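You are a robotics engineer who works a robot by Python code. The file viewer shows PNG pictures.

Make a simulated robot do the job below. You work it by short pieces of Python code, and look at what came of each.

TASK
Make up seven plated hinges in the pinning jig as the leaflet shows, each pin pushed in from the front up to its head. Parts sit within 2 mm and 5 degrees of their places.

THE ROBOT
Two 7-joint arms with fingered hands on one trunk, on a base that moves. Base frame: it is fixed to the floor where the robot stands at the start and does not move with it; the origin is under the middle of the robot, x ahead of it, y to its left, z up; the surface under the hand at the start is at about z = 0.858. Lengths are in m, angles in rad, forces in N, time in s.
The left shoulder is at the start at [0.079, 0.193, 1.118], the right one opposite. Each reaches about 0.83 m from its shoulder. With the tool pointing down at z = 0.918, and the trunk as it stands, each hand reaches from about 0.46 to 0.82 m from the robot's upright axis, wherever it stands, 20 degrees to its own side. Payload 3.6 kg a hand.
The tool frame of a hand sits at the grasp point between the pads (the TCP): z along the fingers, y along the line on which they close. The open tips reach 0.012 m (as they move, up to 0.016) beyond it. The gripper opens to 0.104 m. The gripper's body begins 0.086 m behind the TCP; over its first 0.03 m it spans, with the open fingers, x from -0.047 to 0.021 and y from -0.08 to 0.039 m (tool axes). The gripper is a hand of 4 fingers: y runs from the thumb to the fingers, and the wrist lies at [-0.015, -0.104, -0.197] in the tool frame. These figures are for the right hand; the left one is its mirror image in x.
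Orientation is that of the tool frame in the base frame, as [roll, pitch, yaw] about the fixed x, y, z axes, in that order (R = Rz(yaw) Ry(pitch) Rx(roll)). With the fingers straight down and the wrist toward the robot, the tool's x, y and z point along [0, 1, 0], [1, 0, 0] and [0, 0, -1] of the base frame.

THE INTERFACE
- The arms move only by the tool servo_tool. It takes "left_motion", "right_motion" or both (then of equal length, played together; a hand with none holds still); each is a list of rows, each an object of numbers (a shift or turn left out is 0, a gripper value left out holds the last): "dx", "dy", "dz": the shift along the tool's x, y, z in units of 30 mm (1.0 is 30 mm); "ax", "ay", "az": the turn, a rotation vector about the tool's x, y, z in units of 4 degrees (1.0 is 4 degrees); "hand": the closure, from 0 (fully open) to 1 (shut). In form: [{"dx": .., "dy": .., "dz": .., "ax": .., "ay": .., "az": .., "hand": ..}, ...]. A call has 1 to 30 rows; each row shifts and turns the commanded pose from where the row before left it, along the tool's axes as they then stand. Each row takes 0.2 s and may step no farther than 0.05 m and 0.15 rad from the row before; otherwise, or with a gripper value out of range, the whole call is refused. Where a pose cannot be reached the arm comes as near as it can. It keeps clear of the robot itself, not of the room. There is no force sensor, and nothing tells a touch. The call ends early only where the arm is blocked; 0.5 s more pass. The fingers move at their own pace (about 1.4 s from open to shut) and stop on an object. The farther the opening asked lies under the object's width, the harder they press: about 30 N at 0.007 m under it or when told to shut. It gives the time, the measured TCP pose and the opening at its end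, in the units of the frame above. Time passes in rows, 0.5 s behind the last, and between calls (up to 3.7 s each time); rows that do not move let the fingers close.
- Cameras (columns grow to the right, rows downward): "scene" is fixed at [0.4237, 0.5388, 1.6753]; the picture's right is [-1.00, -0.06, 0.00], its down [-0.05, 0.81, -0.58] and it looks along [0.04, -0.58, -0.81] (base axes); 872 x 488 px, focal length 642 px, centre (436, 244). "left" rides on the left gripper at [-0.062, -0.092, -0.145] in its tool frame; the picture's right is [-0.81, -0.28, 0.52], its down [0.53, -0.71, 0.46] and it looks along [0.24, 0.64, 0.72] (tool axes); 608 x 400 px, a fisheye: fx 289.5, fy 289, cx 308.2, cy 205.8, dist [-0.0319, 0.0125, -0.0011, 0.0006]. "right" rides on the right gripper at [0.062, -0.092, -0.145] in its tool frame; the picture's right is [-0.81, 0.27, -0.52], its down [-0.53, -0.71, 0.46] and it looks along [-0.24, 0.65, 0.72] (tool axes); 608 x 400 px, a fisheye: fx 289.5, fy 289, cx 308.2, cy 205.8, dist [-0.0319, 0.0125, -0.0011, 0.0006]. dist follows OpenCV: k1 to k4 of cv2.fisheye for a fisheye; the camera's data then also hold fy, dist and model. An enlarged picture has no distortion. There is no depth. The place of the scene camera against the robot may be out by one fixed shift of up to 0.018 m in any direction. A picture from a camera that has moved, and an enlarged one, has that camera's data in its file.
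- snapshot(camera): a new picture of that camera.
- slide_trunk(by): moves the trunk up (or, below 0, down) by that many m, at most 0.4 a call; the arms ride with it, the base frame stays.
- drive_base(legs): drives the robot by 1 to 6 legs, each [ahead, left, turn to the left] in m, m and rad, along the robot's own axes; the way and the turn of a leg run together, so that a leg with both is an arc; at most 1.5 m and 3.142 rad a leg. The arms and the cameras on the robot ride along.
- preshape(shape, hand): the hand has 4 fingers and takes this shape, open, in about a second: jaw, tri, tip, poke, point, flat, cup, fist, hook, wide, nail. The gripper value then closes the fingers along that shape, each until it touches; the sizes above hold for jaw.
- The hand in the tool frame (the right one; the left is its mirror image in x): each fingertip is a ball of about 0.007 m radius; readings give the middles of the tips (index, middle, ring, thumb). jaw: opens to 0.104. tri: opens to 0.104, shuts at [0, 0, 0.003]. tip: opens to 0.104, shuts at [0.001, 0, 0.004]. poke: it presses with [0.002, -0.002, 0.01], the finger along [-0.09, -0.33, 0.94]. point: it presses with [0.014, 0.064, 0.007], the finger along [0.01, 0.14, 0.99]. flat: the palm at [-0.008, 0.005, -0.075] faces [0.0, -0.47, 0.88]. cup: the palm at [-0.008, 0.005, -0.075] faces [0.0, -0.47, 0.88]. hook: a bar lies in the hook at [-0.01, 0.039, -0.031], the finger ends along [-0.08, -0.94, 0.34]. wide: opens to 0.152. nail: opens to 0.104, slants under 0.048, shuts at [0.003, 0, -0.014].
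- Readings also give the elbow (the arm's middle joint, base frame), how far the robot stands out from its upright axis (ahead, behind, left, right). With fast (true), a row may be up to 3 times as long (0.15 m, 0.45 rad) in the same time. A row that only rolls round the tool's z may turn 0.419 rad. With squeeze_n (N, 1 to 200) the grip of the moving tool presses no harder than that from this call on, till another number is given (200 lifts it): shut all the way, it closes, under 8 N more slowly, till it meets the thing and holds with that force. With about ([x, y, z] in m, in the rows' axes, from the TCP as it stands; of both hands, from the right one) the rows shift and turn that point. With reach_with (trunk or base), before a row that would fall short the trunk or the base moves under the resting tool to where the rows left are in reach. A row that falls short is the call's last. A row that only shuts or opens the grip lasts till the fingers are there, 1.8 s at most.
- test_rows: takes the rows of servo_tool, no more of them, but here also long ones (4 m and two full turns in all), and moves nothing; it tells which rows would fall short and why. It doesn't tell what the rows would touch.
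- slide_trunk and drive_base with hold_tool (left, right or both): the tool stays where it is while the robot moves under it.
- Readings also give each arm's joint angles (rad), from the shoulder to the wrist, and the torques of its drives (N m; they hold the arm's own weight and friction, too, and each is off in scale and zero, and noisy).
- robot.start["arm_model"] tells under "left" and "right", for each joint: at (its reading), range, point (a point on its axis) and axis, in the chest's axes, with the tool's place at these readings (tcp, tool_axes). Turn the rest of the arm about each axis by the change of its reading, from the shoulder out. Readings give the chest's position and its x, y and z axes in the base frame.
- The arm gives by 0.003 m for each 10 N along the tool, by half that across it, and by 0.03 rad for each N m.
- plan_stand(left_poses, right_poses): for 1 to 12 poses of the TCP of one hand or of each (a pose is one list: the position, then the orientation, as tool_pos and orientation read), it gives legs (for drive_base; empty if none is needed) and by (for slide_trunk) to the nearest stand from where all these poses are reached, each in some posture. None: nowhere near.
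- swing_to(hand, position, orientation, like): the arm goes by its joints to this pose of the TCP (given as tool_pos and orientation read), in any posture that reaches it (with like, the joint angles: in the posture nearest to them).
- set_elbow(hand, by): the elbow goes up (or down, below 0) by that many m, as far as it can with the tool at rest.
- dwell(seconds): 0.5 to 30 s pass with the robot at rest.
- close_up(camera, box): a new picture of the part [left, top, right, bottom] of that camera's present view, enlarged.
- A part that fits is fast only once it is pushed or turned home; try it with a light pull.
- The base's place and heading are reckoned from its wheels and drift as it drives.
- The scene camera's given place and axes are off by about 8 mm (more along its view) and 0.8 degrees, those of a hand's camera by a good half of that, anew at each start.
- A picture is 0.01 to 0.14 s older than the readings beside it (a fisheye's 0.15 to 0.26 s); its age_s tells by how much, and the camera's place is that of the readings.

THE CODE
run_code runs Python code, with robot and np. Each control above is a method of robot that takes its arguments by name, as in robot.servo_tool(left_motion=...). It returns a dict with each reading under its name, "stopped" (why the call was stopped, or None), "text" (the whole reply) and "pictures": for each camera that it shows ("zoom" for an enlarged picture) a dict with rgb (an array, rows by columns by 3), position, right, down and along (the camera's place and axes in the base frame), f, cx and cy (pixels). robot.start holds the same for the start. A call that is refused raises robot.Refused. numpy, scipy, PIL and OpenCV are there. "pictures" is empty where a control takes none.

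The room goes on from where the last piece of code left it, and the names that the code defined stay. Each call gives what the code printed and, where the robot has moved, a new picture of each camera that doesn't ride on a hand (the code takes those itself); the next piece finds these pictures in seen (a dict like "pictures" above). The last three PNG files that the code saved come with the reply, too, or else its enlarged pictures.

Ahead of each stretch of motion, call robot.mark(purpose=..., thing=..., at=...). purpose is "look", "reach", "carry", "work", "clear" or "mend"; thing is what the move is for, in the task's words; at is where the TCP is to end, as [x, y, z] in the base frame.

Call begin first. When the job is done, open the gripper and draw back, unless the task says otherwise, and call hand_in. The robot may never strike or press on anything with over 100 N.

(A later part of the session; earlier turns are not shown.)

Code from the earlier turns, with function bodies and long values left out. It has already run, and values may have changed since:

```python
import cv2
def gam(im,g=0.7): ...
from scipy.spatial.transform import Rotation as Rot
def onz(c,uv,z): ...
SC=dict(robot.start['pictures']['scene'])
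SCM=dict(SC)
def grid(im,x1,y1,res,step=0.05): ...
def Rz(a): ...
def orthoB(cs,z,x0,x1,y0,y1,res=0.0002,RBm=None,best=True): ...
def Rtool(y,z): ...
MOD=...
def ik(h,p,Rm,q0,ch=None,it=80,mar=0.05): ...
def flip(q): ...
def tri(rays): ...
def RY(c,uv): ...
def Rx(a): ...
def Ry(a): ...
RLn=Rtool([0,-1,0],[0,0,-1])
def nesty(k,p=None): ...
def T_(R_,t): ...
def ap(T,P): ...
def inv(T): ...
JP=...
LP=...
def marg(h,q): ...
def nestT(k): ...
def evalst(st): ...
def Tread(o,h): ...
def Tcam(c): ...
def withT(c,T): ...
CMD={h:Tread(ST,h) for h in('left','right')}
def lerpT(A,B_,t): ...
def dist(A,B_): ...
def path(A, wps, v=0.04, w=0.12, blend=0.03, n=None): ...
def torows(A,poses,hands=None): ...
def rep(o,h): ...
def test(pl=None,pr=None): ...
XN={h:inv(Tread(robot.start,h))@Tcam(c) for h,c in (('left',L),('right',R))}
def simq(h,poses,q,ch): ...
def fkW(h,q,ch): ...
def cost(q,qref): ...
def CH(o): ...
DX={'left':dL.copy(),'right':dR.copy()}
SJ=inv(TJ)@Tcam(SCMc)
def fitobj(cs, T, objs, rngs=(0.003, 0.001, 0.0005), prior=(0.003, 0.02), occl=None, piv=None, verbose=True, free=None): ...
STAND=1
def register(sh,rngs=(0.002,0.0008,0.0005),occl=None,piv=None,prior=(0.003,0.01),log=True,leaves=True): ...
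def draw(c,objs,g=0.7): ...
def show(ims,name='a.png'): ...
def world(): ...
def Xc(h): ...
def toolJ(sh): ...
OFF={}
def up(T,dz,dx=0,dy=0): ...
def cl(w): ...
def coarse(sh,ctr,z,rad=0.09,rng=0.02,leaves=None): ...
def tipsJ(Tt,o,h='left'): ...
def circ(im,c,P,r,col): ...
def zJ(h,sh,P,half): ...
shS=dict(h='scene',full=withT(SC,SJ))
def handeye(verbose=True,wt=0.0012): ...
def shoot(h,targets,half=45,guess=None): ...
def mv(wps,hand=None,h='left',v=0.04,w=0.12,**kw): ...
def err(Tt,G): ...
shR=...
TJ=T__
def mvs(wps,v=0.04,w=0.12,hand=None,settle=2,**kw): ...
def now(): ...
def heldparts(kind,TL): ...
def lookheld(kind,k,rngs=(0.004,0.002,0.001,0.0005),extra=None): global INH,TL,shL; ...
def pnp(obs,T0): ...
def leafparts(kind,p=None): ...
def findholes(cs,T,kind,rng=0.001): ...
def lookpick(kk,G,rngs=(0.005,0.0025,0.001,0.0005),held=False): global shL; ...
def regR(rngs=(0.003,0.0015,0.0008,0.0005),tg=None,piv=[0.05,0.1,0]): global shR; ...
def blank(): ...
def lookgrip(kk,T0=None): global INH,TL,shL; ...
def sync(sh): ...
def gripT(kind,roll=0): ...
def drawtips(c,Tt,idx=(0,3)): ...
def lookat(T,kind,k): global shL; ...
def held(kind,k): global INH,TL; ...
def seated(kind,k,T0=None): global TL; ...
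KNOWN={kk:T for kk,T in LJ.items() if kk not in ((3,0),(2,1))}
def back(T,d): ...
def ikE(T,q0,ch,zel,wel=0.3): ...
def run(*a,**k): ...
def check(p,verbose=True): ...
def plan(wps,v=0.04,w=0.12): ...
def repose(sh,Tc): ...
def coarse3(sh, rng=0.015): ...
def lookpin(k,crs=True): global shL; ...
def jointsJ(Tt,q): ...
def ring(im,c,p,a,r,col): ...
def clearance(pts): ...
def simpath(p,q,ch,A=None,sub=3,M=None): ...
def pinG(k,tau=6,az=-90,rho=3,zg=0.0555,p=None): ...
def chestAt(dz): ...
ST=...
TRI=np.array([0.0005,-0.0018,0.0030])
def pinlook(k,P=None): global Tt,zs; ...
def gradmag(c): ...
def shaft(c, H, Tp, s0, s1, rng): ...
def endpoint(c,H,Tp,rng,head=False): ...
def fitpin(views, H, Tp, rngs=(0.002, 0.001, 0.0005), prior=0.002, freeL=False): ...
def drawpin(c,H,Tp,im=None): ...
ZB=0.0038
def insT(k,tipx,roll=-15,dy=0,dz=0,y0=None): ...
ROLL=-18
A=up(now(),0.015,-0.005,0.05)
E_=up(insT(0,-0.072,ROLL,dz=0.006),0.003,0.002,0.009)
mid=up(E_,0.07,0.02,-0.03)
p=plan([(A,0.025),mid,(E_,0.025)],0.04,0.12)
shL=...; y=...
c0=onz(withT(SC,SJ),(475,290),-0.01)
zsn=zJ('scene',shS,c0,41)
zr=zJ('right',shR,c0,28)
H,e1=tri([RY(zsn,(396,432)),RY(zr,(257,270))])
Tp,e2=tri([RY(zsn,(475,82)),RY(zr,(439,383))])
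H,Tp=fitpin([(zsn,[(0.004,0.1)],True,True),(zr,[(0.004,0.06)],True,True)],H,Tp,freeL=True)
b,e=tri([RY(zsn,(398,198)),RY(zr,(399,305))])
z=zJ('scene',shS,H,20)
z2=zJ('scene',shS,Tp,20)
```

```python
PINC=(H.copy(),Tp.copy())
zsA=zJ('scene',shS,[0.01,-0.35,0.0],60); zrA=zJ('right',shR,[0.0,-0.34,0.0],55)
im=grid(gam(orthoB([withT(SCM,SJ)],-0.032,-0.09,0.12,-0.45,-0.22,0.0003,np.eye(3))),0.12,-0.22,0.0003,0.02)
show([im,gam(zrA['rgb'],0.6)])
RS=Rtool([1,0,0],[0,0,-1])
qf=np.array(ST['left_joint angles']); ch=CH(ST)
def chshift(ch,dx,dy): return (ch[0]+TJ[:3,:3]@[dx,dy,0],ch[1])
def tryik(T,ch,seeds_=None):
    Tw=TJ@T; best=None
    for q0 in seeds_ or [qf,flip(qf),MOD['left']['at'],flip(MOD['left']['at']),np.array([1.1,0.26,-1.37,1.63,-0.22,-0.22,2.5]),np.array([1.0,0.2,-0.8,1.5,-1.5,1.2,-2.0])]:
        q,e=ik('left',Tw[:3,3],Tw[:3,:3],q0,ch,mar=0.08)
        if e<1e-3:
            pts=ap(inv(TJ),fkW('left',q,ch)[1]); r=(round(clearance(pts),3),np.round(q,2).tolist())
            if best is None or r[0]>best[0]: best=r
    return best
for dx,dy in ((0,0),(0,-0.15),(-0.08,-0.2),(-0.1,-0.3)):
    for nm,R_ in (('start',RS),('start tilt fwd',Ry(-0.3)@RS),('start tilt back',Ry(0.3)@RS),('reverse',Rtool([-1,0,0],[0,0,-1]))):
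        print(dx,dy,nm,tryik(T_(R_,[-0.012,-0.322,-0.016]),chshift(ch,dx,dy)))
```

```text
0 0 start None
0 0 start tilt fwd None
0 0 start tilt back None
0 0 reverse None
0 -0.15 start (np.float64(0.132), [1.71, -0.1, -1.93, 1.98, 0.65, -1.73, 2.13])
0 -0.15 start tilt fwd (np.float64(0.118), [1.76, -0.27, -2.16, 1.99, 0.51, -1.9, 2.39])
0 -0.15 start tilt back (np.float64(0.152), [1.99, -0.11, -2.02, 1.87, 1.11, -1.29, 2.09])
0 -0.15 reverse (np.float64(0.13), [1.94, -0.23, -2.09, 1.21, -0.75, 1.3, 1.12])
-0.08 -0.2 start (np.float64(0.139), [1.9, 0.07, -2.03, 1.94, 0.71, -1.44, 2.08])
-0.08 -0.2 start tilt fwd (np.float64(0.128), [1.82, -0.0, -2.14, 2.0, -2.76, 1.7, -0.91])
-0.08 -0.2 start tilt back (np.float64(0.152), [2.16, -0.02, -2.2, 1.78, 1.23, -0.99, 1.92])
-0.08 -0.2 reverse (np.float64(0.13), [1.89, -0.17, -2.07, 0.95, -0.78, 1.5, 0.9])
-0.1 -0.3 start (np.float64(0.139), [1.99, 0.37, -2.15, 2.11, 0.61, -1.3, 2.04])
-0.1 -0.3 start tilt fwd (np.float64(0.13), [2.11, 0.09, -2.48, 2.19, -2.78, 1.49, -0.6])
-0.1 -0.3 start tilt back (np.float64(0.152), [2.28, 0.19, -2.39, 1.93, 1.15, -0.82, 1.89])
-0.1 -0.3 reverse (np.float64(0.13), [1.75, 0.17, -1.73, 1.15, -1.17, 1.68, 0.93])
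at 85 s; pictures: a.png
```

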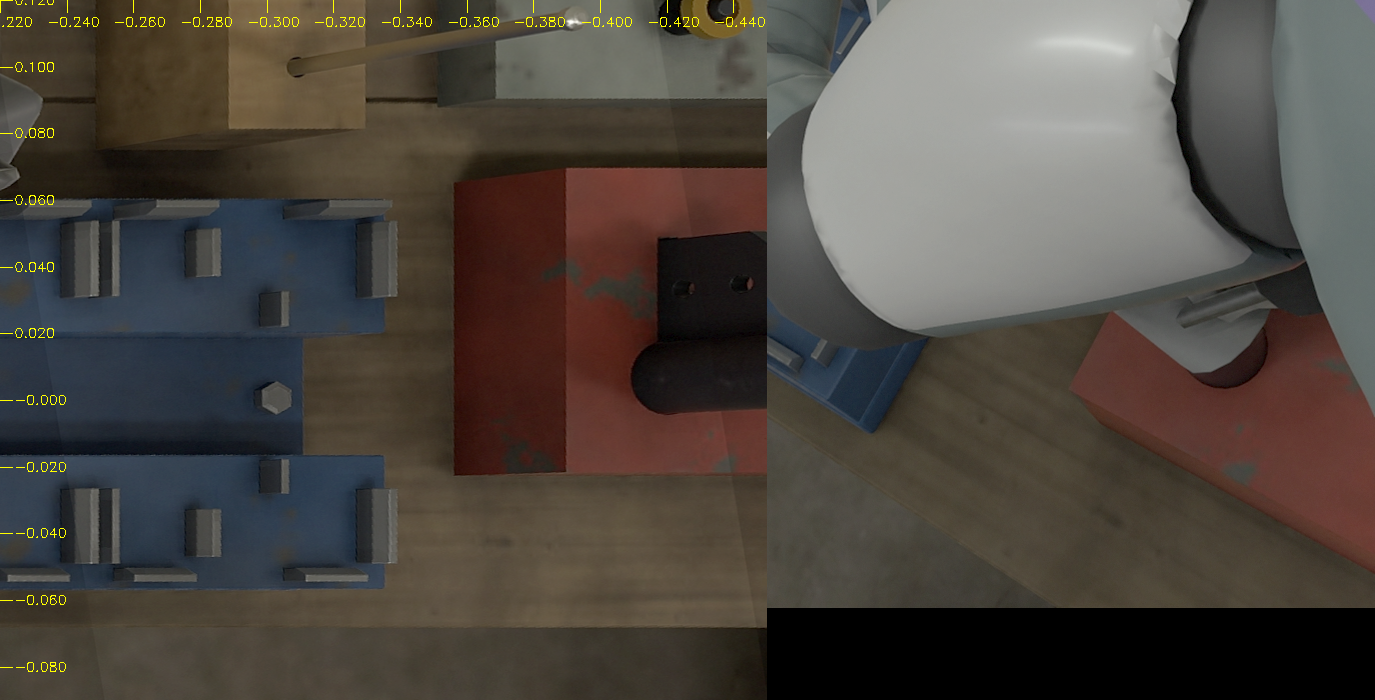

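```python
from PIL import Image
s=robot.snapshot(camera='scene')['pictures']['scene']; Image.fromarray(s['rgb']).save('s.png')
s=robot.snapshot(camera='left')['pictures']['left']; Image.fromarray(s['rgb']).save('l.png')
s=robot.snapshot(camera='right')['pictures']['right']; Image.fromarray(s['rgb']).save('r.png')
```

```text
save (p, name)
cu (cam, box, name=None)
mosaic (x0, y0, x1, y1, S=6)
gam (im, g=0.7)
camR (c)
proj (c, P)
ray (c, uv)
onz (c, uv, z)
ortho (cs, z, x0, x1, y0, y1, res=0.0005)
grid (im, x1, y1, res, step=0.05)
zoomat (cam, c, P, half=34, name=None, g=0.7)
tiles (cam, c, pts, half)
Rz (a)
least_squares (fun, x0, jac='2-point', bounds=(-inf, inf), method='trf', ftol=1e-08, xtol=1e-08, gtol=1e-08, x_scale=None, loss='linear', f_scale=1.0, diff_step=None, tr_solver=None, tr_options=None, jac_sparsity=None, max_nfev=None, verbose=0, args=(), kwargs=None, callback=None, workers=None)
yellow (im)
holes (cs, z, x0, x1, y0, y1, res=0.0002, show=None)
corr (c, d)
dirc (c, P)
res0 (x)
orthoB (cs, z, x0, x1, y0, y1, res=0.0002, RBm=None, best=True)
ob (cs, z, x0, x1, y0, y1, res=0.0002, step=0.01, g=0.7)
B2W (p)
Rtool (y, z)
pose (p, Rm)
ps (l=None, r=None)
rotm (ax, a)
fk (h, q, full=False)
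ik (h, p, Rm, q0, ch=None, it=80, mar=0.05)
reachmap (h, Rm, z, xs, ys, ch=None, seeds=None)
flip (q)
seeds (h, fl)
toolR (o, h)
planeview (cs, org, ex, ey, u0, u1, v0, v1, res)
tri (rays)
RY (c, uv)
Rx (a)
Ry (a)
Rins (tau, roll)
Rpick (tau, az)
rm (h, Rm, z, xs, ys, q0)
prism (axis, a0, a1, face, sgn, t, h, cw, ch)
nesty (k, p=None)
jigparts (p=None)
T_ (R_, t)
ap (T, P)
inv (T)
dT (d)
chan (c, kind)
silh (c, T, parts, step=0.0015, others=None, pad=2.0)
search (c, kind, q, n, rng)
SP (parts, S)
measure (cs, T, parts, kind, rngm, others=None)
rs (x)
box (x0, x1, y0, y1, z0, z1)
cyl (x0, x1, R, zc, n=20)
leafparts (kind, p=None)
leafholes (kind, p=None)
kabsch (A, B_)
chest (st)
marg (h, q)
feas (T, st, q0=None)
gripT (kind, roll=0)
nestT (k)
evalst (st)
Tread (o, h)
Tcam (c)
withT (c, T)
lerpT (A, B_, t)
dist (A, B_)
path (A, wps, v=0.04, w=0.12, blend=0.03, n=None)
torows (A, poses, hands=None)
rep (o, h)
run (*a, **k)
test (pl=None, pr=None)
simq (h, poses, q, ch)
fkW (h, q, ch)
cost (q, qref)
CH (o)
shoot (h, targets, half=45, guess=None)
findholes (cs, T, kind, rng=0.001)
fitobj (cs, T, objs, rngs=(0.003, 0.001, 0.0005), prior=(0.003, 0.02), occl=None, piv=None, verbose=True, free=None)
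register (sh, rngs=(0.002, 0.0008, 0.0005), occl=None, piv=None, prior=(0.003, 0.01), log=True, leaves=True)
draw (c, objs, g=0.7)
show (ims, name='a.png')
world ()
Xc (h)
toolJ (sh)
sync (sh)
up (T, dz, dx=0, dy=0)
cl (w)
coarse (sh, ctr, z, rad=0.09, rng=0.02, leaves=None)
tipsJ (Tt, o, h='left')
circ (im, c, P, r, col)
zJ (h, sh, P, half)
handeye (verbose=True, wt=0.0012)
mv (wps, hand=None, h='left', v=0.04, w=0.12, **kw)
err (Tt, G)
drawtips (c, Tt, idx=(0, 3))
now ()
heldparts (kind, TL)
lookheld (kind, k, rngs=(0.004, 0.002, 0.001, 0.0005), extra=None)
pnp (obs, T0)
_fh (cs, T, kind, rng=0.001)
lookpick (kk, G, rngs=(0.005, 0.0025, 0.001, 0.0005), held=False)
regR (rngs=(0.003, 0.0015, 0.0008, 0.0005), tg=None, piv=[0.05, 0.1, 0])
blank ()
lookgrip (kk, T0=None)
lookat (T, kind, k)
held (kind, k)
seated (kind, k, T0=None)
pinG (k, tau=6, az=-90, rho=3, zg=0.0555, p=None)
back (T, d)
ikE (T, q0, ch, zel, wel=0.3)
clearance (pts)
simpath (p, q, ch, A=None, sub=3, M=None)
_run (pl=None, pr=None, hl=None, hr=None, **kw)
check (p, verbose=True)
plan (wps, v=0.04, w=0.12)
repose (sh, Tc)
coarse3 (sh, rng=0.015)
lookpin (k, crs=True)
jointsJ (Tt, q)
ring (im, c, p, a, r, col)
chestAt (dz)
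pinlook (k, P=None)
gradmag (c)
shaft (c, H, Tp, s0, s1, rng)
endpoint (c, H, Tp, rng, head=False)
fitpin (views, H, Tp, rngs=(0.002, 0.001, 0.0005), prior=0.002, freeL=False)
drawpin (c, H, Tp, im=None)
insT (k, tipx, roll=-15, dy=0, dz=0, y0=None)
chshift (ch, dx, dy)
tryik (T, ch, seeds_=None)
at 85 s; pictures: s.png, l.png, r.png
```

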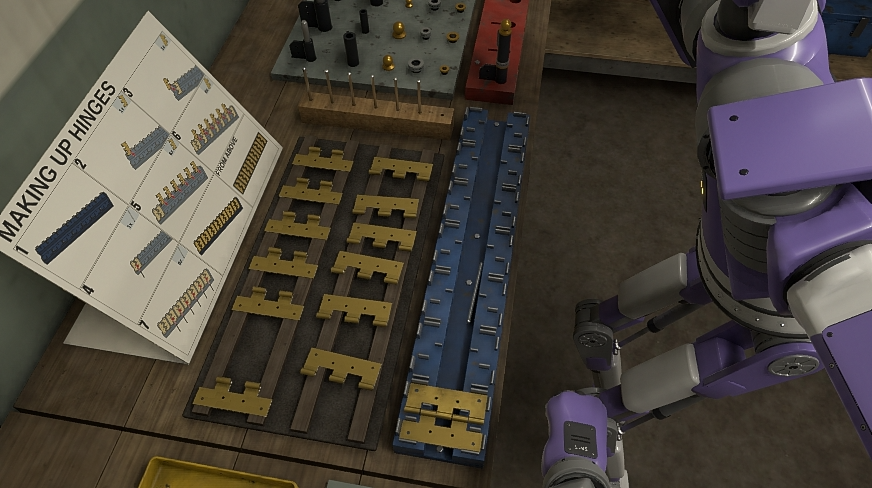

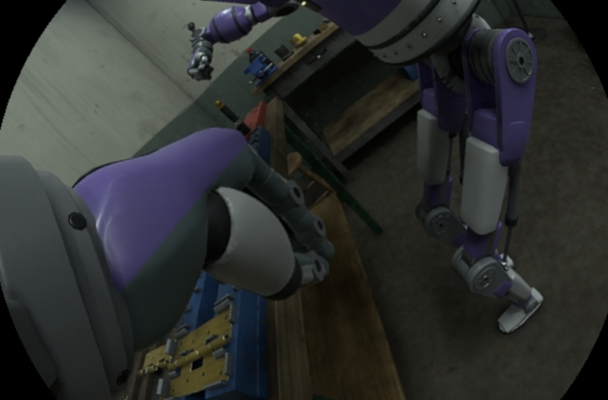

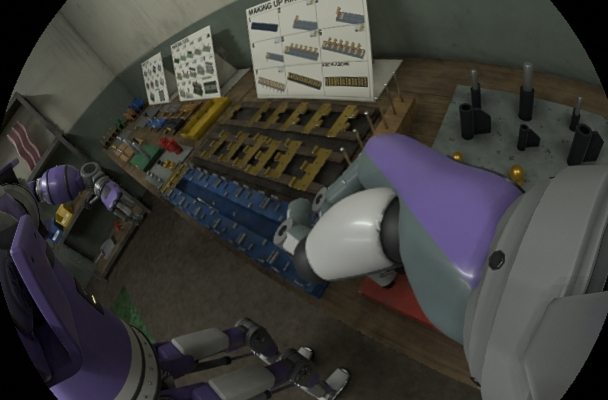

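```python
print(JP); print(LP)
for k,T in KNOWN.items(): print(k,np.round(T[:3,3]*1000,1),np.round(np.degrees(Rot.from_matrix(T[:3,:3]).as_rotvec()),2))
for h in ('left','right'):
    print(h,MOD[h]['rng'].tolist())
print(np.round(XN['left'],3)); print(DX)
print(PINC)
print(robot.start['text'][:3000])
```

```text
{'pitch': np.float64(0.08519501851588421), 'yo': np.float64(0.03665223185536404), 'yi': np.float64(0.012720277560534213), 'xe': np.float64(0.05012917186499484), 't_o': np.float64(0.003964129917661433), 't_i': np.float64(0.003995886850722707), 't_e': np.float64(0.003997280083188074), 'h_o': np.float64(0.007409670295652667), 'h_i': np.float64(0.006494690402524016), 'h_s': np.float64(0.006444230785762868), 'h_b': np.float64(0.013095670632479928), 'h_f': np.float64(0.007140589625511284), 'xo0': np.float64(0.027377551609516777), 'xo1': np.float64(0.04904037745213227), 'xi0': np.float64(0.03328561314233173), 'xi1': np.float64(0.04706140880921661), 'xs0': np.float64(0.01909137580993963), 'xs1': np.float64(0.02897275954134548), 'ye0': np.float64(0.01577398218510087), 'ye1': np.float64(0.03329220528965198), 'cw': np.float64(0.0019651252964714167), 'ch': np.float64(0.0034032116500788863)}
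{'xl': np.float64(0.04971208864310361), 'yo': np.float64(0.03628704099618046), 'yi': np.float64(0.013094794488089471), 't': 0.0015, 'R': np.float64(0.0037242471252018974), 'k1': np.float64(0.009441275743921774), 'k2': np.float64(0.010512289476785026), 'k3': np.float64(0.029283041276848863), 'k4': np.float64(0.0309029065394689), 'hx1': 0.0137, 'hy1': 0.0217, 'hx2': 0.0401, 'hy2': 0.0277, 'hr': 0.0019, 'zc': np.float64(0.004285438839702791)}
(2, 0) [274.  252.4 -15.9] [ 0.01 -0.02 -0.04]
(2, 2) [274.  111.4 -16. ] [ 0.01 -0.02  0.01]
(2, 3) [274.   40.9 -16. ] [ 0.01 -0.02  0.03]
(2, 4) [274.1 -29.6 -16. ] [ 0.01 -0.02  0.  ]
(2, 5) [ 274.1 -100.1  -16. ] [ 0.01 -0.02  0.02]
(2, 6) [ 274.1 -170.7  -16. ] [ 0.01 -0.02  0.02]
(3, 1) [148.1 226.4 -16. ] [ 0.01 -0.02 -4.14]
(3, 2) [150.9 135.8 -16. ] [ 0.01 -0.02  1.14]
(3, 3) [151.1  62.1 -16. ] [ 0.01 -0.02 -2.94]
(3, 4) [141.9   4.1 -16. ] [ 0.01 -0.02  0.01]
(3, 5) [147.9 -55.3 -16. ] [ 0.01 -0.02  4.31]
(3, 6) [ 141.9 -137.   -16.1] [ 0.01 -0.02  0.03]
(3, 10) [  0.2 255.2   0. ] [ 0.44  0.05 -0.08]
(2, 10) [ -0.3 255.3  -0.3] [-0.19  0.   -0.17]
left [[-1.15192, 2.96706], [-0.40143, 2.56563], [-2.56563, 2.56563], [0.03491, 2.51327], [-2.86234, 2.86234], [-2.00713, 2.00713], [-3.00197, 3.00197]]
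right [[-1.15192, 2.96706], [-0.40143, 2.56563], [-2.56563, 2.56563], [0.03491, 2.51327], [-2.86234, 2.86234], [-2.00713, 2.00713], [-3.00197, 3.00197]]
[[-0.812  0.531  0.243 -0.063]
 [-0.274 -0.714  0.645 -0.09 ]
 [ 0.516  0.457  0.725 -0.144]
 [ 0.     0.     0.     1.   ]]
{'left': array([-0.0052,  0.0015,  0.0072, -0.0009, -0.0005, -0.0038]), 'right': array([-0.0002, -0.0093,  0.0048, -0.0038, -0.0017,  0.0027])}
(array([-0.0092,  0.1075, -0.0179]), array([-0.0142,  0.0069, -0.0182]))
time_s: 0.0
left_tool_pos: [0.5386, 0.2215, 1.0868]
left_orientation: [-3.142, -0.001, 1.57]
left_grip_width: 0.104
left_shape: jaw
left_fingertips: [[-0.0057, 0.058, 0.0023], [0.0113, 0.06, 0.0036], [0.0271, 0.0598, 0.0005], [0.0001, -0.0587, 0.0015]]
left_joint angles: [1.826, 0.744, -0.56, 1.909, 1.004, -1.974, 0.702]
left_joint torques: [13.35, 1.88, 5.46, -0.34, -0.41, 0.4, 0.1]
left_elbow: [0.3143, 0.3932, 1.07]
right_tool_pos: [0.4817, -0.1969, 1.1044]
right_orientation: [3.141, 0.0, 1.571]
right_grip_width: 0.1037
right_shape: jaw
right_fingertips: [[0.0056, 0.0572, 0.0029], [-0.0104, 0.0587, 0.0042], [-0.028, 0.0596, 0.0], [0.0002, -0.0591, 0.002]]
right_joint angles: [1.983, 0.845, -0.698, 2.096, -1.913, 1.991, -2.189]
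right_joint torques: [11.74, 0.22, 4.37, -0.32, -0.24, -0.55, 0.06]
right_elbow: [0.2989, -0.4151, 1.107]
trunk travel left (down, up): [-0.35, 0.186]
robot x, y, heading: [-0.0038, 0.0024, 0.005]
stands out: [0.615, 0.273, 0.471, 0.491]
chest position: [0.0618, 0.0001, 1.1281]
chest axes: [[0.8515, 0.0, -0.5243], [0.0, 1.0, 0.0], [0.5243, 0.0, 0.8515]]
at 85 s; pictures: none, as the robot has not moved
```

```python
import os; print(os.listdir('.'))
a=robot.close_up(camera='left',box=[260,200,380,320])['pictures']['zoom']
b=robot.close_up(camera='right',box=[255,175,375,295])['pictures']['zoom']
c=robot.close_up(camera='right',box=[70,150,170,250])['pictures']['zoom']
print(a['rgb'].shape)
show([gam(a['rgb'],0.55),gam(b['rgb'],0.55),gam(c['rgb'],0.55)])
```

```text
['now.json', '.link', 'mos.png', 'r.png', 'leaflet.png', 'L.png', '.new', 'a.png', 'R.png', '.mark', 'c.png', 's.png', '.shown', 'l.png', 'printed.txt', 'pics', 'b.png']
(608, 608, 3)
at 85 s; pictures: a.png
```

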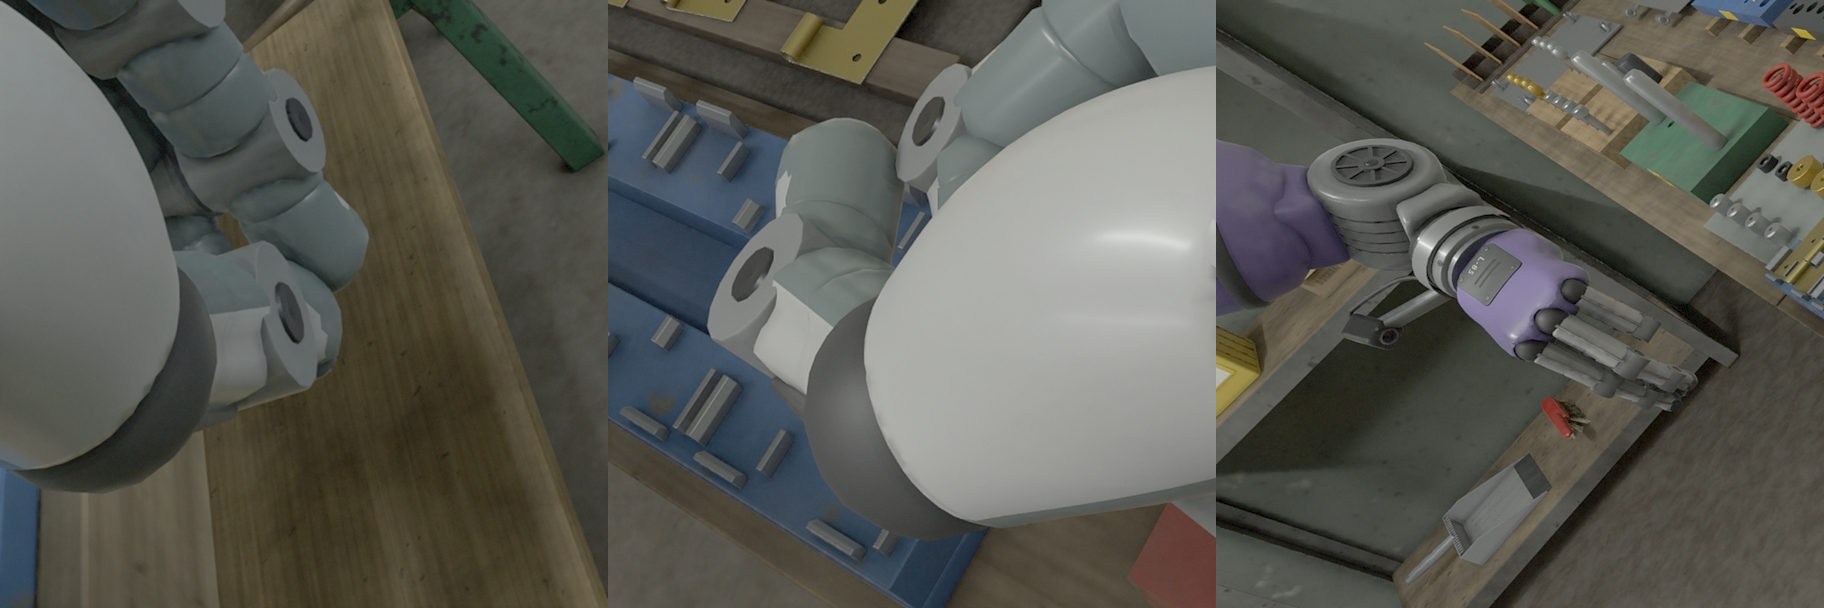

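```python
print(np.round(ap(inv(TJ),np.array([ST['robot x, y, heading'][0],ST['robot x, y, heading'][1],0])),3), ST['robot x, y, heading'][2]+0.1187)
ch=CH(ST); qn=np.array(ST['left_joint angles'])
print('shoulder J',np.round(ap(inv(TJ),fkW('left',qn,ch)[1]),3))
qr=np.array(ST['right_joint angles']); print('right pts',np.round(ap(inv(TJ),fkW('right',qr,ch)[1]),3))
# other table
SCJ=shS['full']
for uv in [(548,62),(698,75),(545,78),(770,68)]:
    for z in (-0.889,-0.7,-0.6): print(uv,z,np.round(onz(SCJ,np.array(uv,float),z),2))
```

```text
[-0.344 -0.053 -0.888] 0.0387
shoulder J [[-0.286  0.075  0.336]
 [-0.288  0.143  0.336]
 [-0.32   0.23   0.348]
 [-0.374  0.443  0.358]
 [-0.304  0.454  0.294]
 [-0.156  0.418  0.17 ]
 [-0.153  0.373  0.139]]
right pts [[-0.277 -0.174  0.335]
 [-0.275 -0.242  0.335]
 [-0.299 -0.325  0.299]
 [-0.33  -0.529  0.222]
 [-0.245 -0.571  0.244]
 [-0.064 -0.6    0.312]
 [-0.053 -0.556  0.281]]
(548, 62) -0.889 [-0.11 -1.58 -0.89]
(548, 62) -0.7 [-0.1  -1.34 -0.7 ]
(548, 62) -0.6 [-0.1  -1.21 -0.6 ]
(698, 75) -0.889 [-0.69 -1.59 -0.89]
(698, 75) -0.7 [-0.61 -1.35 -0.7 ]
(698, 75) -0.6 [-0.58 -1.22 -0.6 ]
(545, 78) -0.889 [-0.1  -1.48 -0.89]
(545, 78) -0.7 [-0.1  -1.25 -0.7 ]
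(545, 78) -0.6 [-0.09 -1.13 -0.6 ]
(770, 68) -0.889 [-0.97 -1.68 -0.89]
(770, 68) -0.7 [-0.86 -1.43 -0.7 ]
(770, 68) -0.6 [-0.81 -1.3  -0.6 ]
at 85 s; pictures: none, as the robot has not moved
```

```python
POKE=np.array([-0.002,-0.002,0.003])
def pokeT(y,yaw=0,roll=-18,x=-0.010,z=-0.012): 
    R_=Rz(np.radians(yaw))@Rx(np.radians(roll))@RLn; return T_(R_,np.array([x,y,z])-R_@POKE)
def revT(roll=0,y=-0.328,x=-0.0158,z=-0.0188):
    R_=Rz(np.radians(-90))@Rx(np.radians(roll))@RLn; return T_(R_,np.array([x,y,z])-R_@TRI)
def insS(k,x,roll=-18):
    R_=Rx(np.radians(roll))@RLn; return T_(R_,np.array([x,nesty(k),ZB])-R_@TRI)
def simseq(A,segs,q,ch,v=0.04,w=0.12,pr=True):
    out=[]
    for name,wps in segs:
        p=path(TJ@A,[TJ@x for x in wps],v,w); S=simpath(p,q,ch,TJ@A,sub=2,M=inv(TJ)); q=S[-1][0]; A=wps[-1]
        r=(name,max(s[1] for s in S),min(clearance(s[2]) for s in S),min(marg('left',s[0]) for s in S),q,S[-1][2][3]); out.append(r)
        if pr: print('   %-8s err %.4f clr %.3f marg %.2f'%r[:4],np.round(q,2),'elb',np.round(r[5],2))
    return out
T0=inv(TJ)@CMD['left']
for dx,dy in ((0,-0.15),(0,-0.2),(0,-0.27),(-0.05,-0.2),(-0.05,-0.27)):
  for roll in (0,20):
    print(dx,dy,roll)
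    simseq(up(T0,0,dx,dy),[('toPush',[up(T0,0.06,dx,dy),up(pokeT(0.125),0.06),pokeT(0.125)]),('push',[pokeT(-0.242,-30)]),('toGrip',[up(pokeT(-0.242,-30),0.05),up(revT(roll),0.05),revT(roll)]),
      ('carry',[up(revT(roll),0.06),up(insS(3,0.0),0.05),up(insS(0,-0.09),0.04),insS(0,-0.09)]),('head',[insS(0,-0.17)]),('home',[insS(0,-0.065)])],qn,chshift(ch,dx,dy))
```

```text
0 -0.15 0
   toPush   err 0.0001 clr 0.096 marg 0.35 [ 1.54  1.43 -1.71  1.62 -0.56  1.12  1.17] elb [-0.24  0.3   0.3 ]
   push     err 0.0001 clr 0.091 marg 0.61 [ 1.66  0.54 -1.78  1.74 -0.9   0.8   1.73] elb [-0.03  0.14  0.24]
   toGrip   err 0.0002 clr 0.107 marg 0.23 [ 1.78 -0.17 -1.86  1.22 -1.02  1.43  1.25] elb [ 0.01 -0.08  0.27]
   carry    err 0.0001 clr 0.112 marg 0.24 [ 1.67  1.62 -1.9   1.36 -0.52  1.47  0.88] elb [-0.29  0.31  0.32]
   head     err 0.0000 clr 0.114 marg 0.54 [ 1.63  1.82 -1.95  1.52 -0.56  1.45  0.79] elb [-0.35  0.3   0.34]
   home     err 0.0001 clr 0.112 marg 0.52 [ 1.68  1.55 -1.89  1.29 -0.5   1.49  0.9 ] elb [-0.27  0.3   0.32]
0 -0.15 20
   toPush   err 0.0001 clr 0.096 marg 0.35 [ 1.54  1.43 -1.71  1.62 -0.56  1.12  1.17] elb [-0.24  0.3   0.3 ]
   push     err 0.0001 clr 0.091 marg 0.61 [ 1.66  0.54 -1.78  1.74 -0.9   0.8   1.73] elb [-0.03  0.14  0.24]
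   toGrip   err 0.0002 clr 0.107 marg 0.23 [ 1.94 -0.17 -1.97  1.56 -1.27  1.15  1.57] elb [ 0.02 -0.08  0.32]
   carry    err 0.0002 clr 0.112 marg 0.24 [ 1.76  1.62 -1.99  1.36 -0.52  1.48  0.89] elb [-0.29  0.31  0.32]
   head     err 0.0000 clr 0.114 marg 0.53 [ 1.73  1.83 -2.01  1.52 -0.59  1.47  0.81] elb [-0.35  0.3   0.34]
   home     err 0.0001 clr 0.112 marg 0.52 [ 1.77  1.55 -1.98  1.29 -0.5   1.49  0.9 ] elb [-0.27  0.3   0.32]
0 -0.2 0
   toPush   err 0.0001 clr 0.096 marg 0.35 [ 1.54  1.43 -1.72  1.44 -0.53  1.27  1.07] elb [-0.23  0.25  0.3 ]
   push     err 0.0001 clr 0.091 marg 0.65 [ 1.65  0.67 -1.78  1.79 -0.87  0.87  1.65] elb [-0.05  0.12  0.25]
   toGrip   err 0.0002 clr 0.107 marg 0.39 [ 1.8  -0.01 -1.86  1.41 -1.05  1.41  1.27] elb [ 0.02 -0.08  0.27]
   carry    err 0.0002 clr 0.112 marg 0.35 [ 1.64  1.53 -1.92  1.07 -0.47  1.64  0.76] elb [-0.26  0.25  0.31]
   head     err 0.0000 clr 0.114 marg 0.38 [ 1.61  1.73 -1.96  1.25 -0.51  1.6   0.68] elb [-0.32  0.25  0.33]
   home     err 0.0001 clr 0.112 marg 0.35 [ 1.65  1.45 -1.91  0.98 -0.45  1.66  0.77] elb [-0.24  0.25  0.31]
0 -0.2 20
   toPush   err 0.0001 clr 0.096 marg 0.35 [ 1.54  1.43 -1.72  1.44 -0.53  1.27  1.07] elb [-0.23  0.25  0.3 ]
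   push     err 0.0001 clr 0.091 marg 0.65 [ 1.65  0.67 -1.78  1.79 -0.87  0.87  1.65] elb [-0.05  0.12  0.25]
   toGrip   err 0.0002 clr 0.107 marg 0.39 [ 1.95 -0.01 -1.97  1.73 -1.34  1.15  1.6 ] elb [ 0.02 -0.08  0.32]
   carry    err 0.0002 clr 0.112 marg 0.35 [ 1.73  1.52 -2.01  1.07 -0.46  1.64  0.76] elb [-0.26  0.25  0.31]
   head     err 0.0000 clr 0.114 marg 0.38 [ 1.71  1.74 -2.03  1.25 -0.53  1.61  0.69] elb [-0.33  0.25  0.33]
   home     err 0.0001 clr 0.112 marg 0.35 [ 1.73  1.45 -2.01  0.98 -0.43  1.66  0.76] elb [-0.24  0.25  0.31]
0 -0.27 0
   toPush   err 0.0001 clr 0.096 marg 0.35 [ 1.53  1.37 -1.71  1.11 -0.49  1.5   0.93] elb [-0.22  0.17  0.29]
   push     err 0.0001 clr 0.091 marg 0.54 [ 1.64  0.85 -1.76  1.8  -0.83  0.98  1.52] elb [-0.08  0.1   0.26]
   toGrip   err 0.0002 clr 0.107 marg 0.56 [ 1.8   0.21 -1.86  1.61 -1.11  1.42  1.26] elb [ 0.02 -0.08  0.28]
   carry    err 0.0053 clr 0.116 marg 0.02 [ 1.59  1.2  -2.42  0.34  0.    1.99  0.44] elb [-0.18  0.16  0.27]
   head     err 0.0026 clr 0.116 marg 0.02 [ 1.82  1.46 -2.49  0.68 -0.24  1.86  0.39] elb [-0.25  0.18  0.31]
   home     err 0.0118 clr 0.116 marg 0.02 [ 1.58  1.15 -2.39  0.29  0.    1.99  0.48] elb [-0.17  0.15  0.26]
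0 -0.27 20
   toPush   err 0.0001 clr 0.096 marg 0.35 [ 1.53  1.37 -1.71  1.11 -0.49  1.5   0.93] elb [-0.22  0.17  0.29]
   push     err 0.0001 clr 0.091 marg 0.54 [ 1.64  0.85 -1.76  1.8  -0.83  0.98  1.52] elb [-0.08  0.1   0.26]
   toGrip   err 0.0002 clr 0.107 marg 0.54 [ 1.92  0.23 -1.96  1.92 -1.44  1.19  1.59] elb [ 0.02 -0.07  0.31]
   carry    err 0.0053 clr 0.116 marg 0.02 [ 1.59  1.2  -2.42  0.34  0.    1.99  0.44] elb [-0.18  0.16  0.27]
   head     err 0.0026 clr 0.116 marg 0.02 [ 1.82  1.46 -2.49  0.68 -0.24  1.86  0.39] elb [-0.25  0.18  0.31]
   home     err 0.0118 clr 0.116 marg 0.02 [ 1.58  1.15 -2.39  0.29  0.    1.99  0.48] elb [-0.17  0.15  0.26]
-0.05 -0.2 0
   toPush   err 0.0001 clr 0.096 marg 0.35 [ 1.55  1.28 -1.67  1.25 -0.53  1.34  1.11] elb [-0.24  0.24  0.29]
   push     err 0.0001 clr 0.091 marg 0.69 [ 1.66  0.59 -1.74  1.57 -0.79  0.99  1.56] elb [-0.08  0.1   0.25]
   toGrip   err 0.0001 clr 0.107 marg 0.33 [ 1.79 -0.07 -1.85  1.16 -1.03  1.52  1.11] elb [-0.03 -0.1   0.27]
   carry    err 0.0002 clr 0.112 marg 0.30 [ 1.58  1.37 -1.82  0.88 -0.46  1.7   0.8 ] elb [-0.27  0.25  0.3 ]
   head     err 0.0001 clr 0.114 marg 0.33 [ 1.55  1.61 -1.85  1.15 -0.48  1.62  0.73] elb [-0.34  0.26  0.32]
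   home     err 0.0001 clr 0.112 marg 0.26 [ 1.59  1.28 -1.81  0.75 -0.45  1.74  0.8 ] elb [-0.24  0.24  0.29]
-0.05 -0.2 20
   toPush   err 0.0001 clr 0.096 marg 0.35 [ 1.55  1.28 -1.67  1.25 -0.53  1.34  1.11] elb [-0.24  0.24  0.29]
   push     err 0.0001 clr 0.091 marg 0.69 [ 1.66  0.59 -1.74  1.57 -0.79  0.99  1.56] elb [-0.08  0.1   0.25]
   toGrip   err 0.0002 clr 0.107 marg 0.39 [ 1.93 -0.01 -1.95  1.55 -1.29  1.22  1.42] elb [-0.03 -0.08  0.31]
   carry    err 0.0002 clr 0.112 marg 0.30 [ 1.63  1.37 -1.88  0.88 -0.44  1.69  0.79] elb [-0.27  0.25  0.3 ]
   head     err 0.0001 clr 0.114 marg 0.33 [ 1.61  1.61 -1.91  1.15 -0.49  1.62  0.73] elb [-0.34  0.26  0.32]
   home     err 0.0001 clr 0.112 marg 0.27 [ 1.63  1.27 -1.88  0.75 -0.42  1.74  0.79] elb [-0.24  0.24  0.29]
-0.05 -0.27 0
   toPush   err 0.0001 clr 0.096 marg 0.35 [ 1.54  1.19 -1.66  0.86 -0.5   1.6   0.95] elb [-0.22  0.16  0.27]
   push     err 0.0001 clr 0.091 marg 0.45 [ 1.65  0.75 -1.72  1.58 -0.77  1.1   1.45] elb [-0.11  0.07  0.25]
   toGrip   err 0.0002 clr 0.107 marg 0.46 [ 1.8   0.16 -1.84  1.38 -1.08  1.51  1.11] elb [-0.03 -0.1   0.28]
   carry    err 0.0192 clr 0.125 marg 0.02 [ 1.58  1.11 -2.37  0.24  0.    1.99  0.52] elb [-0.21  0.15  0.26]
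   head     err 0.0157 clr 0.124 marg 0.02 [ 1.63  1.27 -2.46  0.44 -0.04  1.96  0.39] elb [-0.25  0.17  0.28]
   home     err 0.0441 clr 0.113 marg 0.02 [ 1.69  1.08 -2.55  0.35  0.17  1.87  0.47] elb [-0.2   0.15  0.27]
-0.05 -0.27 20
   toPush   err 0.0001 clr 0.096 marg 0.35 [ 1.54  1.19 -1.66  0.86 -0.5   1.6   0.95] elb [-0.22  0.16  0.27]
   push     err 0.0001 clr 0.091 marg 0.45 [ 1.65  0.75 -1.72  1.58 -0.77  1.1   1.45] elb [-0.11  0.07  0.25]
   toGrip   err 0.0002 clr 0.107 marg 0.62 [ 1.92  0.22 -1.93  1.74 -1.38  1.24  1.41] elb [-0.03 -0.08  0.31]
   carry    err 0.0192 clr 0.125 marg 0.02 [ 1.58  1.11 -2.37  0.24  0.    1.99  0.52] elb [-0.21  0.15  0.26]
   head     err 0.0157 clr 0.124 marg 0.02 [ 1.63  1.27 -2.46  0.44 -0.04  1.96  0.39] elb [-0.25  0.17  0.28]
   home     err 0.0441 clr 0.113 marg 0.02 [ 1.69  1.08 -2.55  0.35  0.17  1.87  0.47] elb [-0.2   0.15  0.27]
at 85 s; pictures: none, as the robot has not moved
```

```python
def drive(dx,dy,turn=0.0,**kw):
    global ST,STAND
    hd=ST['robot x, y, heading'][2]-np.arctan2(TJ[1,0],TJ[0,0]); d=Rz(-hd)@[dx,dy,0]
    Tb={h:Tread(ST,h) for h in CMD}; E={h:inv(Tb[h])@CMD[h] for h in CMD}
    ST=robot.drive_base(legs=[[float(d[0]),float(d[1]),float(turn)]],**kw); STAND+=1
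    for h in CMD: CMD[h]=Tread(ST,h)
    print('stopped',ST['stopped'],'base J',np.round(ap(inv(TJ),np.r_[ST['robot x, y, heading'][:2],0])[:2],3),'hd %.3f'%(ST['robot x, y, heading'][2]-np.arctan2(TJ[1,0],TJ[0,0])))
robot.mark(purpose='mend',thing='fallen pin',at=ap(TJ,pokeT(0.125)[:3,3]).tolist())
drive(0,-0.2)
ST=robot.preshape(shape='poke',hand='left'); print(ST['text'])
OFF['left']=TJ.copy(); CMD['left']=Tread(ST,'left')
s=robot.snapshot(camera='left')['pictures']['left']; s2=robot.snapshot(camera='right')['pictures']['right']; show([gam(s['rgb']),gam(s2['rgb'])])
```

```text
stopped None base J [-0.34  -0.245] hd 0.032
time_s: 89.0
left_tool_pos: [0.2518, 0.0764, 0.9029]
left_orientation: [2.824, -0.092, -0.118]
left_grip_width: 0.0001
left_shape: poke
left_fingertips: [[-0.0012, 0.0064, 0.0053], [0.0103, -0.0025, -0.0421], [0.025, -0.0059, -0.0527], [-0.0107, 0.0014, -0.038]]
left_joint angles: [1.569, 1.913, -1.911, 2.107, -0.642, 0.991, 0.981]
left_joint torques: [1.67, 5.31, 4.96, 0.37, 0.67, 0.21, 0.07]
left_elbow: [0.0563, 0.2866, 1.2452]
right_tool_pos: [0.2746, -0.5984, 1.0848]
right_orientation: [-2.804, -0.938, 1.586]
right_grip_width: 0.0961
right_shape: fist
right_fingertips: [[0.0065, -0.0045, -0.058], [-0.01, -0.0073, -0.0569], [-0.0254, -0.0088, -0.0629], [0.0203, 0.0173, -0.0187]]
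right_joint angles: [2.899, 2.075, -2.15, 1.813, -0.93, 1.702, -3.018]
right_joint torques: [2.5, -11.41, 5.58, 2.46, 1.05, -0.42, 0.0]
right_elbow: [-0.0081, -0.6849, 1.1115]
trunk travel left (down, up): [-0.453, 0.083]
robot x, y, heading: [0.037, -0.2072, -0.087]
stands out: [0.344, 0.26, 0.581, 0.632]
chest position: [0.0728, -0.2138, 1.2314]
chest axes: [[0.9189, -0.075, -0.3873], [0.0814, 0.9967, 0.0], [0.3861, -0.0315, 0.9219]]
at 89 s; pictures: scene, a.png
```

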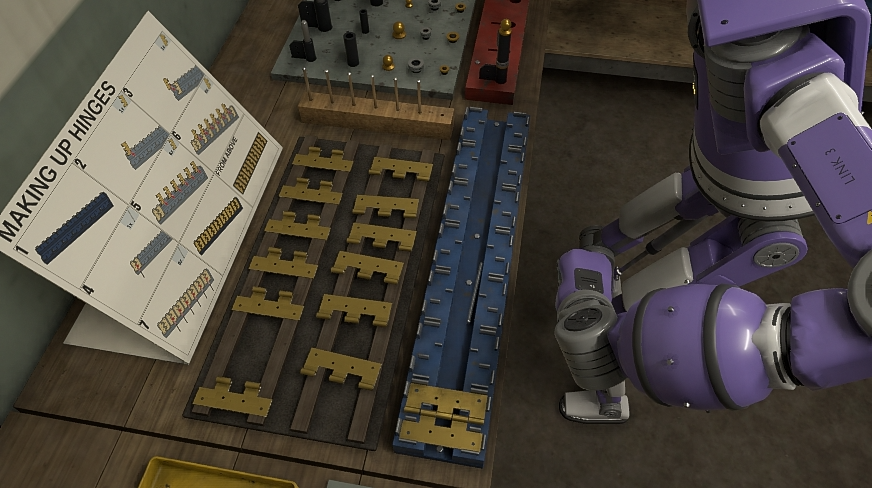

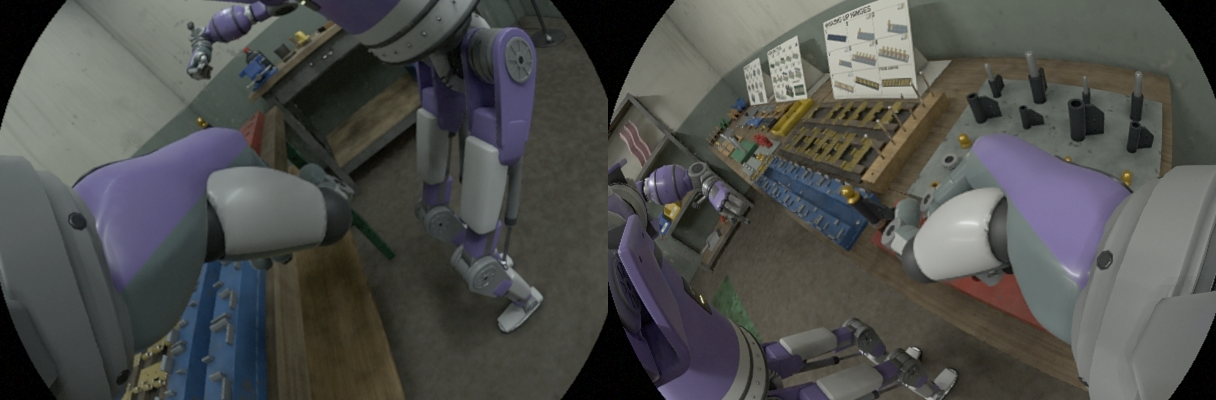

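```python
POKE=np.array([-0.0012,0.0064,0.0053])
G=pokeT(0.128,z=0.025)
p=plan([up(now(),0.045,0.03,0.02),up(G,0.02,-0.03,-0.005),G]); 
if check(p):
    run(pl=p+[p[-1]]*2); print(ST['left_fingertips'])
    shL=shoot('left',[[-0.03,0.15,0],[0.03,0.14,0],[-0.04,0.05,0],[-0.04,-0.06,0],[0.0,0.2,0],[-0.04,0.10,0]],[50,50,50,45,50,50])
    show([draw(shL['full'],world())])
```

```text
sim: rows 7 err 0.0002 clear 0.132 margin 0.42 q [ 1.63  1.48 -1.7   1.47 -0.56  1.35  1.15] elbow [-0.249  0.253  0.313]
left t=91.1 J [ -9.5082 136.1581  28.5461] err mm [-0.65  0.52  0.48] deg [-0.12 -0.23 -0.06] w 0.0001 stopped None
[[-0.0021, -0.0009, 0.003], [0.0089, -0.0041, -0.046], [0.025, -0.0064, -0.0548], [-0.0058, -0.004, -0.0409]]
at 91 s; pictures: scene, a.png
```

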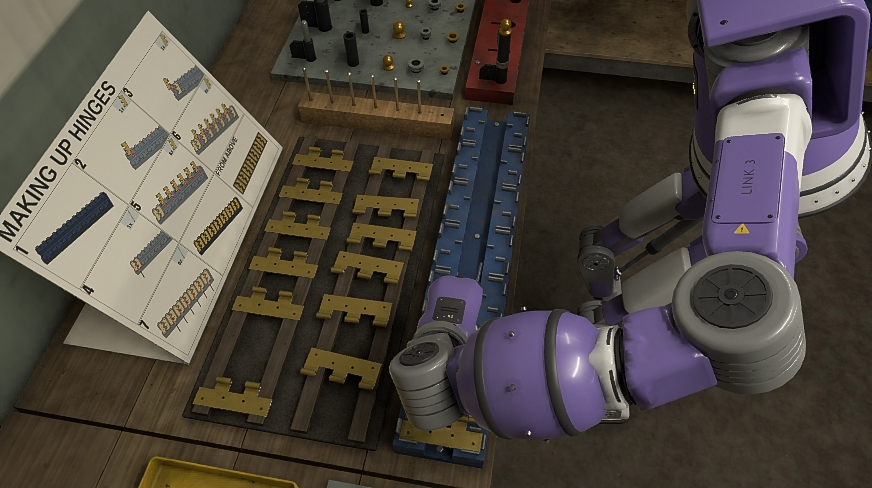

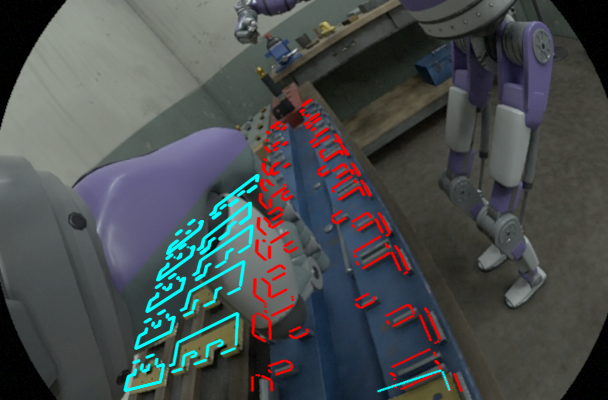

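```python
POKE=np.array([-0.002,-0.001,0.003])
coarse3(shL,0.018); register(shL,(0.004,0.002,0.001,0.0005),piv=[0,0.1,0],prior=(0.005,0.02)); sync(shL)
Tt=toolJ(shL); print('ball',ap(Tt,POKE)*1000); err(Tt,G)
z=zJ('left',shL,[-0.01,0.09,-0.015],80); im=draw(z,world()); im=drawpin(z,*PINC,im); circ(im,z,ap(Tt,POKE),0.007,(0,255,0))
OFF['right']=TJ.copy()
shR=shoot('right',[[0.0,-0.25,0],[0.0,-0.12,0],[0.14,-0.1,-0.014],[0.27,-0.1,-0.014],[0.0,0.02,0],[0.0,0.24,0]],[28,25,25,25,22,20])
coarse3(shR,0.024); register(shR,(0.005,0.003,0.0015,0.0008),piv=[0.05,-0.1,0],prior=(0.008,0.02)); sync(shR)
show([im,draw(shR['t'][0],world()),draw(shR['t'][4],world())])
```

```text
coarse [-3.  3. -4.]
  fit n=593 holes=0 med=0.040mm d [ 0.55 -0.55  0.12] [0.28 0.44 0.18] bias [0.02 0.04]
ball [ -8.4619 133.4644  28.5518]
  at [ -6.49 133.45  31.73] off goal mm [ 2.31 -2.28  3.67] deg [-0.28 -0.44 -0.18]
  coarse [ -3. -12.   9.]
  fit n=4380 holes=38 med=0.064mm d [ 0.68  3.92 -4.98] [ 0.12 -0.18 -0.  ] bias [0.03 0.01]
at 91 s; pictures: a.png
```

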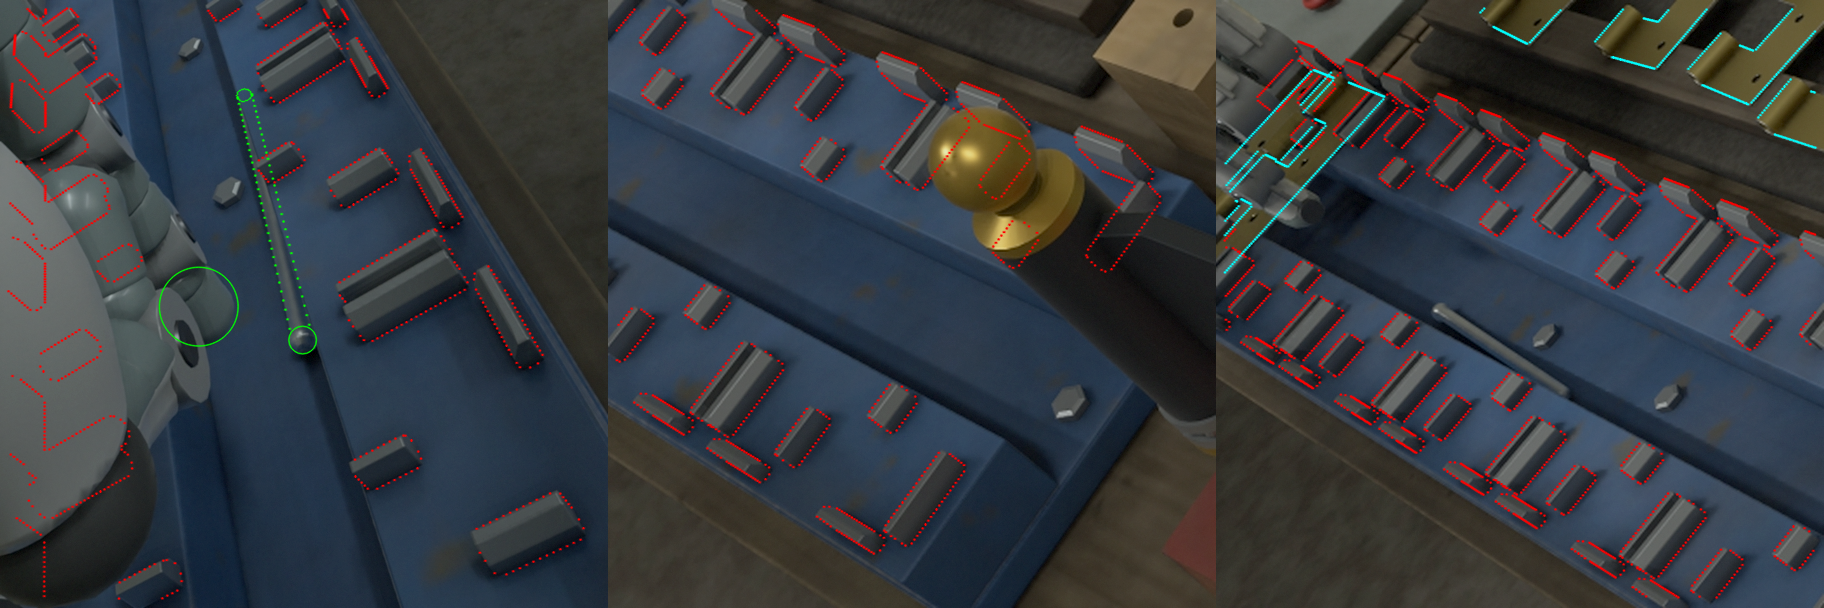

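```python
def pokeT(y,yaw=0,roll=-18,x=-0.010,z=-0.012,lean=12): 
    R_=Ry(np.radians(lean))@Rz(np.radians(yaw))@Rx(np.radians(roll))@RLn; return T_(R_,np.array([x,y,z])-R_@POKE)
def lookch(y):
    global shL
    shL=shoot('left',[[-0.035,y+0.03,0],[-0.04,y-0.04,0],[-0.04,y-0.12,0],[0.03,y+0.04,0],[-0.04,y+0.08,0],[0.13,y+0.03,-0.014]],[50,50,45,50,50,50])
    register(shL,(0.004,0.002,0.001,0.0005),piv=[0,y,0],prior=(0.004,0.015)); sync(shL); Tt=toolJ(shL); print('  ball',np.round(ap(Tt,POKE)*1000,1))
    z=zJ('left',shL,[-0.01,y-0.02,-0.015],70); im=draw(z,world()[:1]); circ(im,z,ap(Tt,POKE),0.007,(0,255,0))
    z2=zJ('right',shR,[-0.01,y-0.04,-0.015],30); im2=gam(z2['rgb'],0.6).copy(); circ(im2,z2,ap(Tt,POKE),0.007,(0,255,0))
    show([im,im2])
robot.mark(purpose='mend',thing='fallen pin',at=ap(OFF['left'],pokeT(-0.24)[:3,3]).tolist())
p=plan([pokeT(0.127,x=-0.007,z=0.005),(pokeT(0.123,x=-0.0075,z=-0.0105),0.012)],v=0.02,w=0.07)
if check(p+plan([pokeT(-0.242)])):
    run(pl=p+[p[-1]]*2); lookch(0.123)
```

```text
sim: rows 19 err 0.0002 clear 0.084 margin 0.53 q [ 1.64  0.81 -1.84  1.95 -1.01  0.5   2.17] elbow [-0.077  0.157  0.254]
left t=92.9 J [ -7.1302 123.3309 -11.2819] err mm [ 0.09 -2.14  0.27] deg [-0.23 -0.22 -0.18] w 0.0001 stopped None
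  fit n=447 holes=1 med=0.037mm d [-0.88 -0.6  -1.9 ] [-0.09 -0.29  0.17] bias [0.01 0.01]
  ball [ -6.7 123.6  -8.6]
at 93 s; pictures: scene, a.png
```

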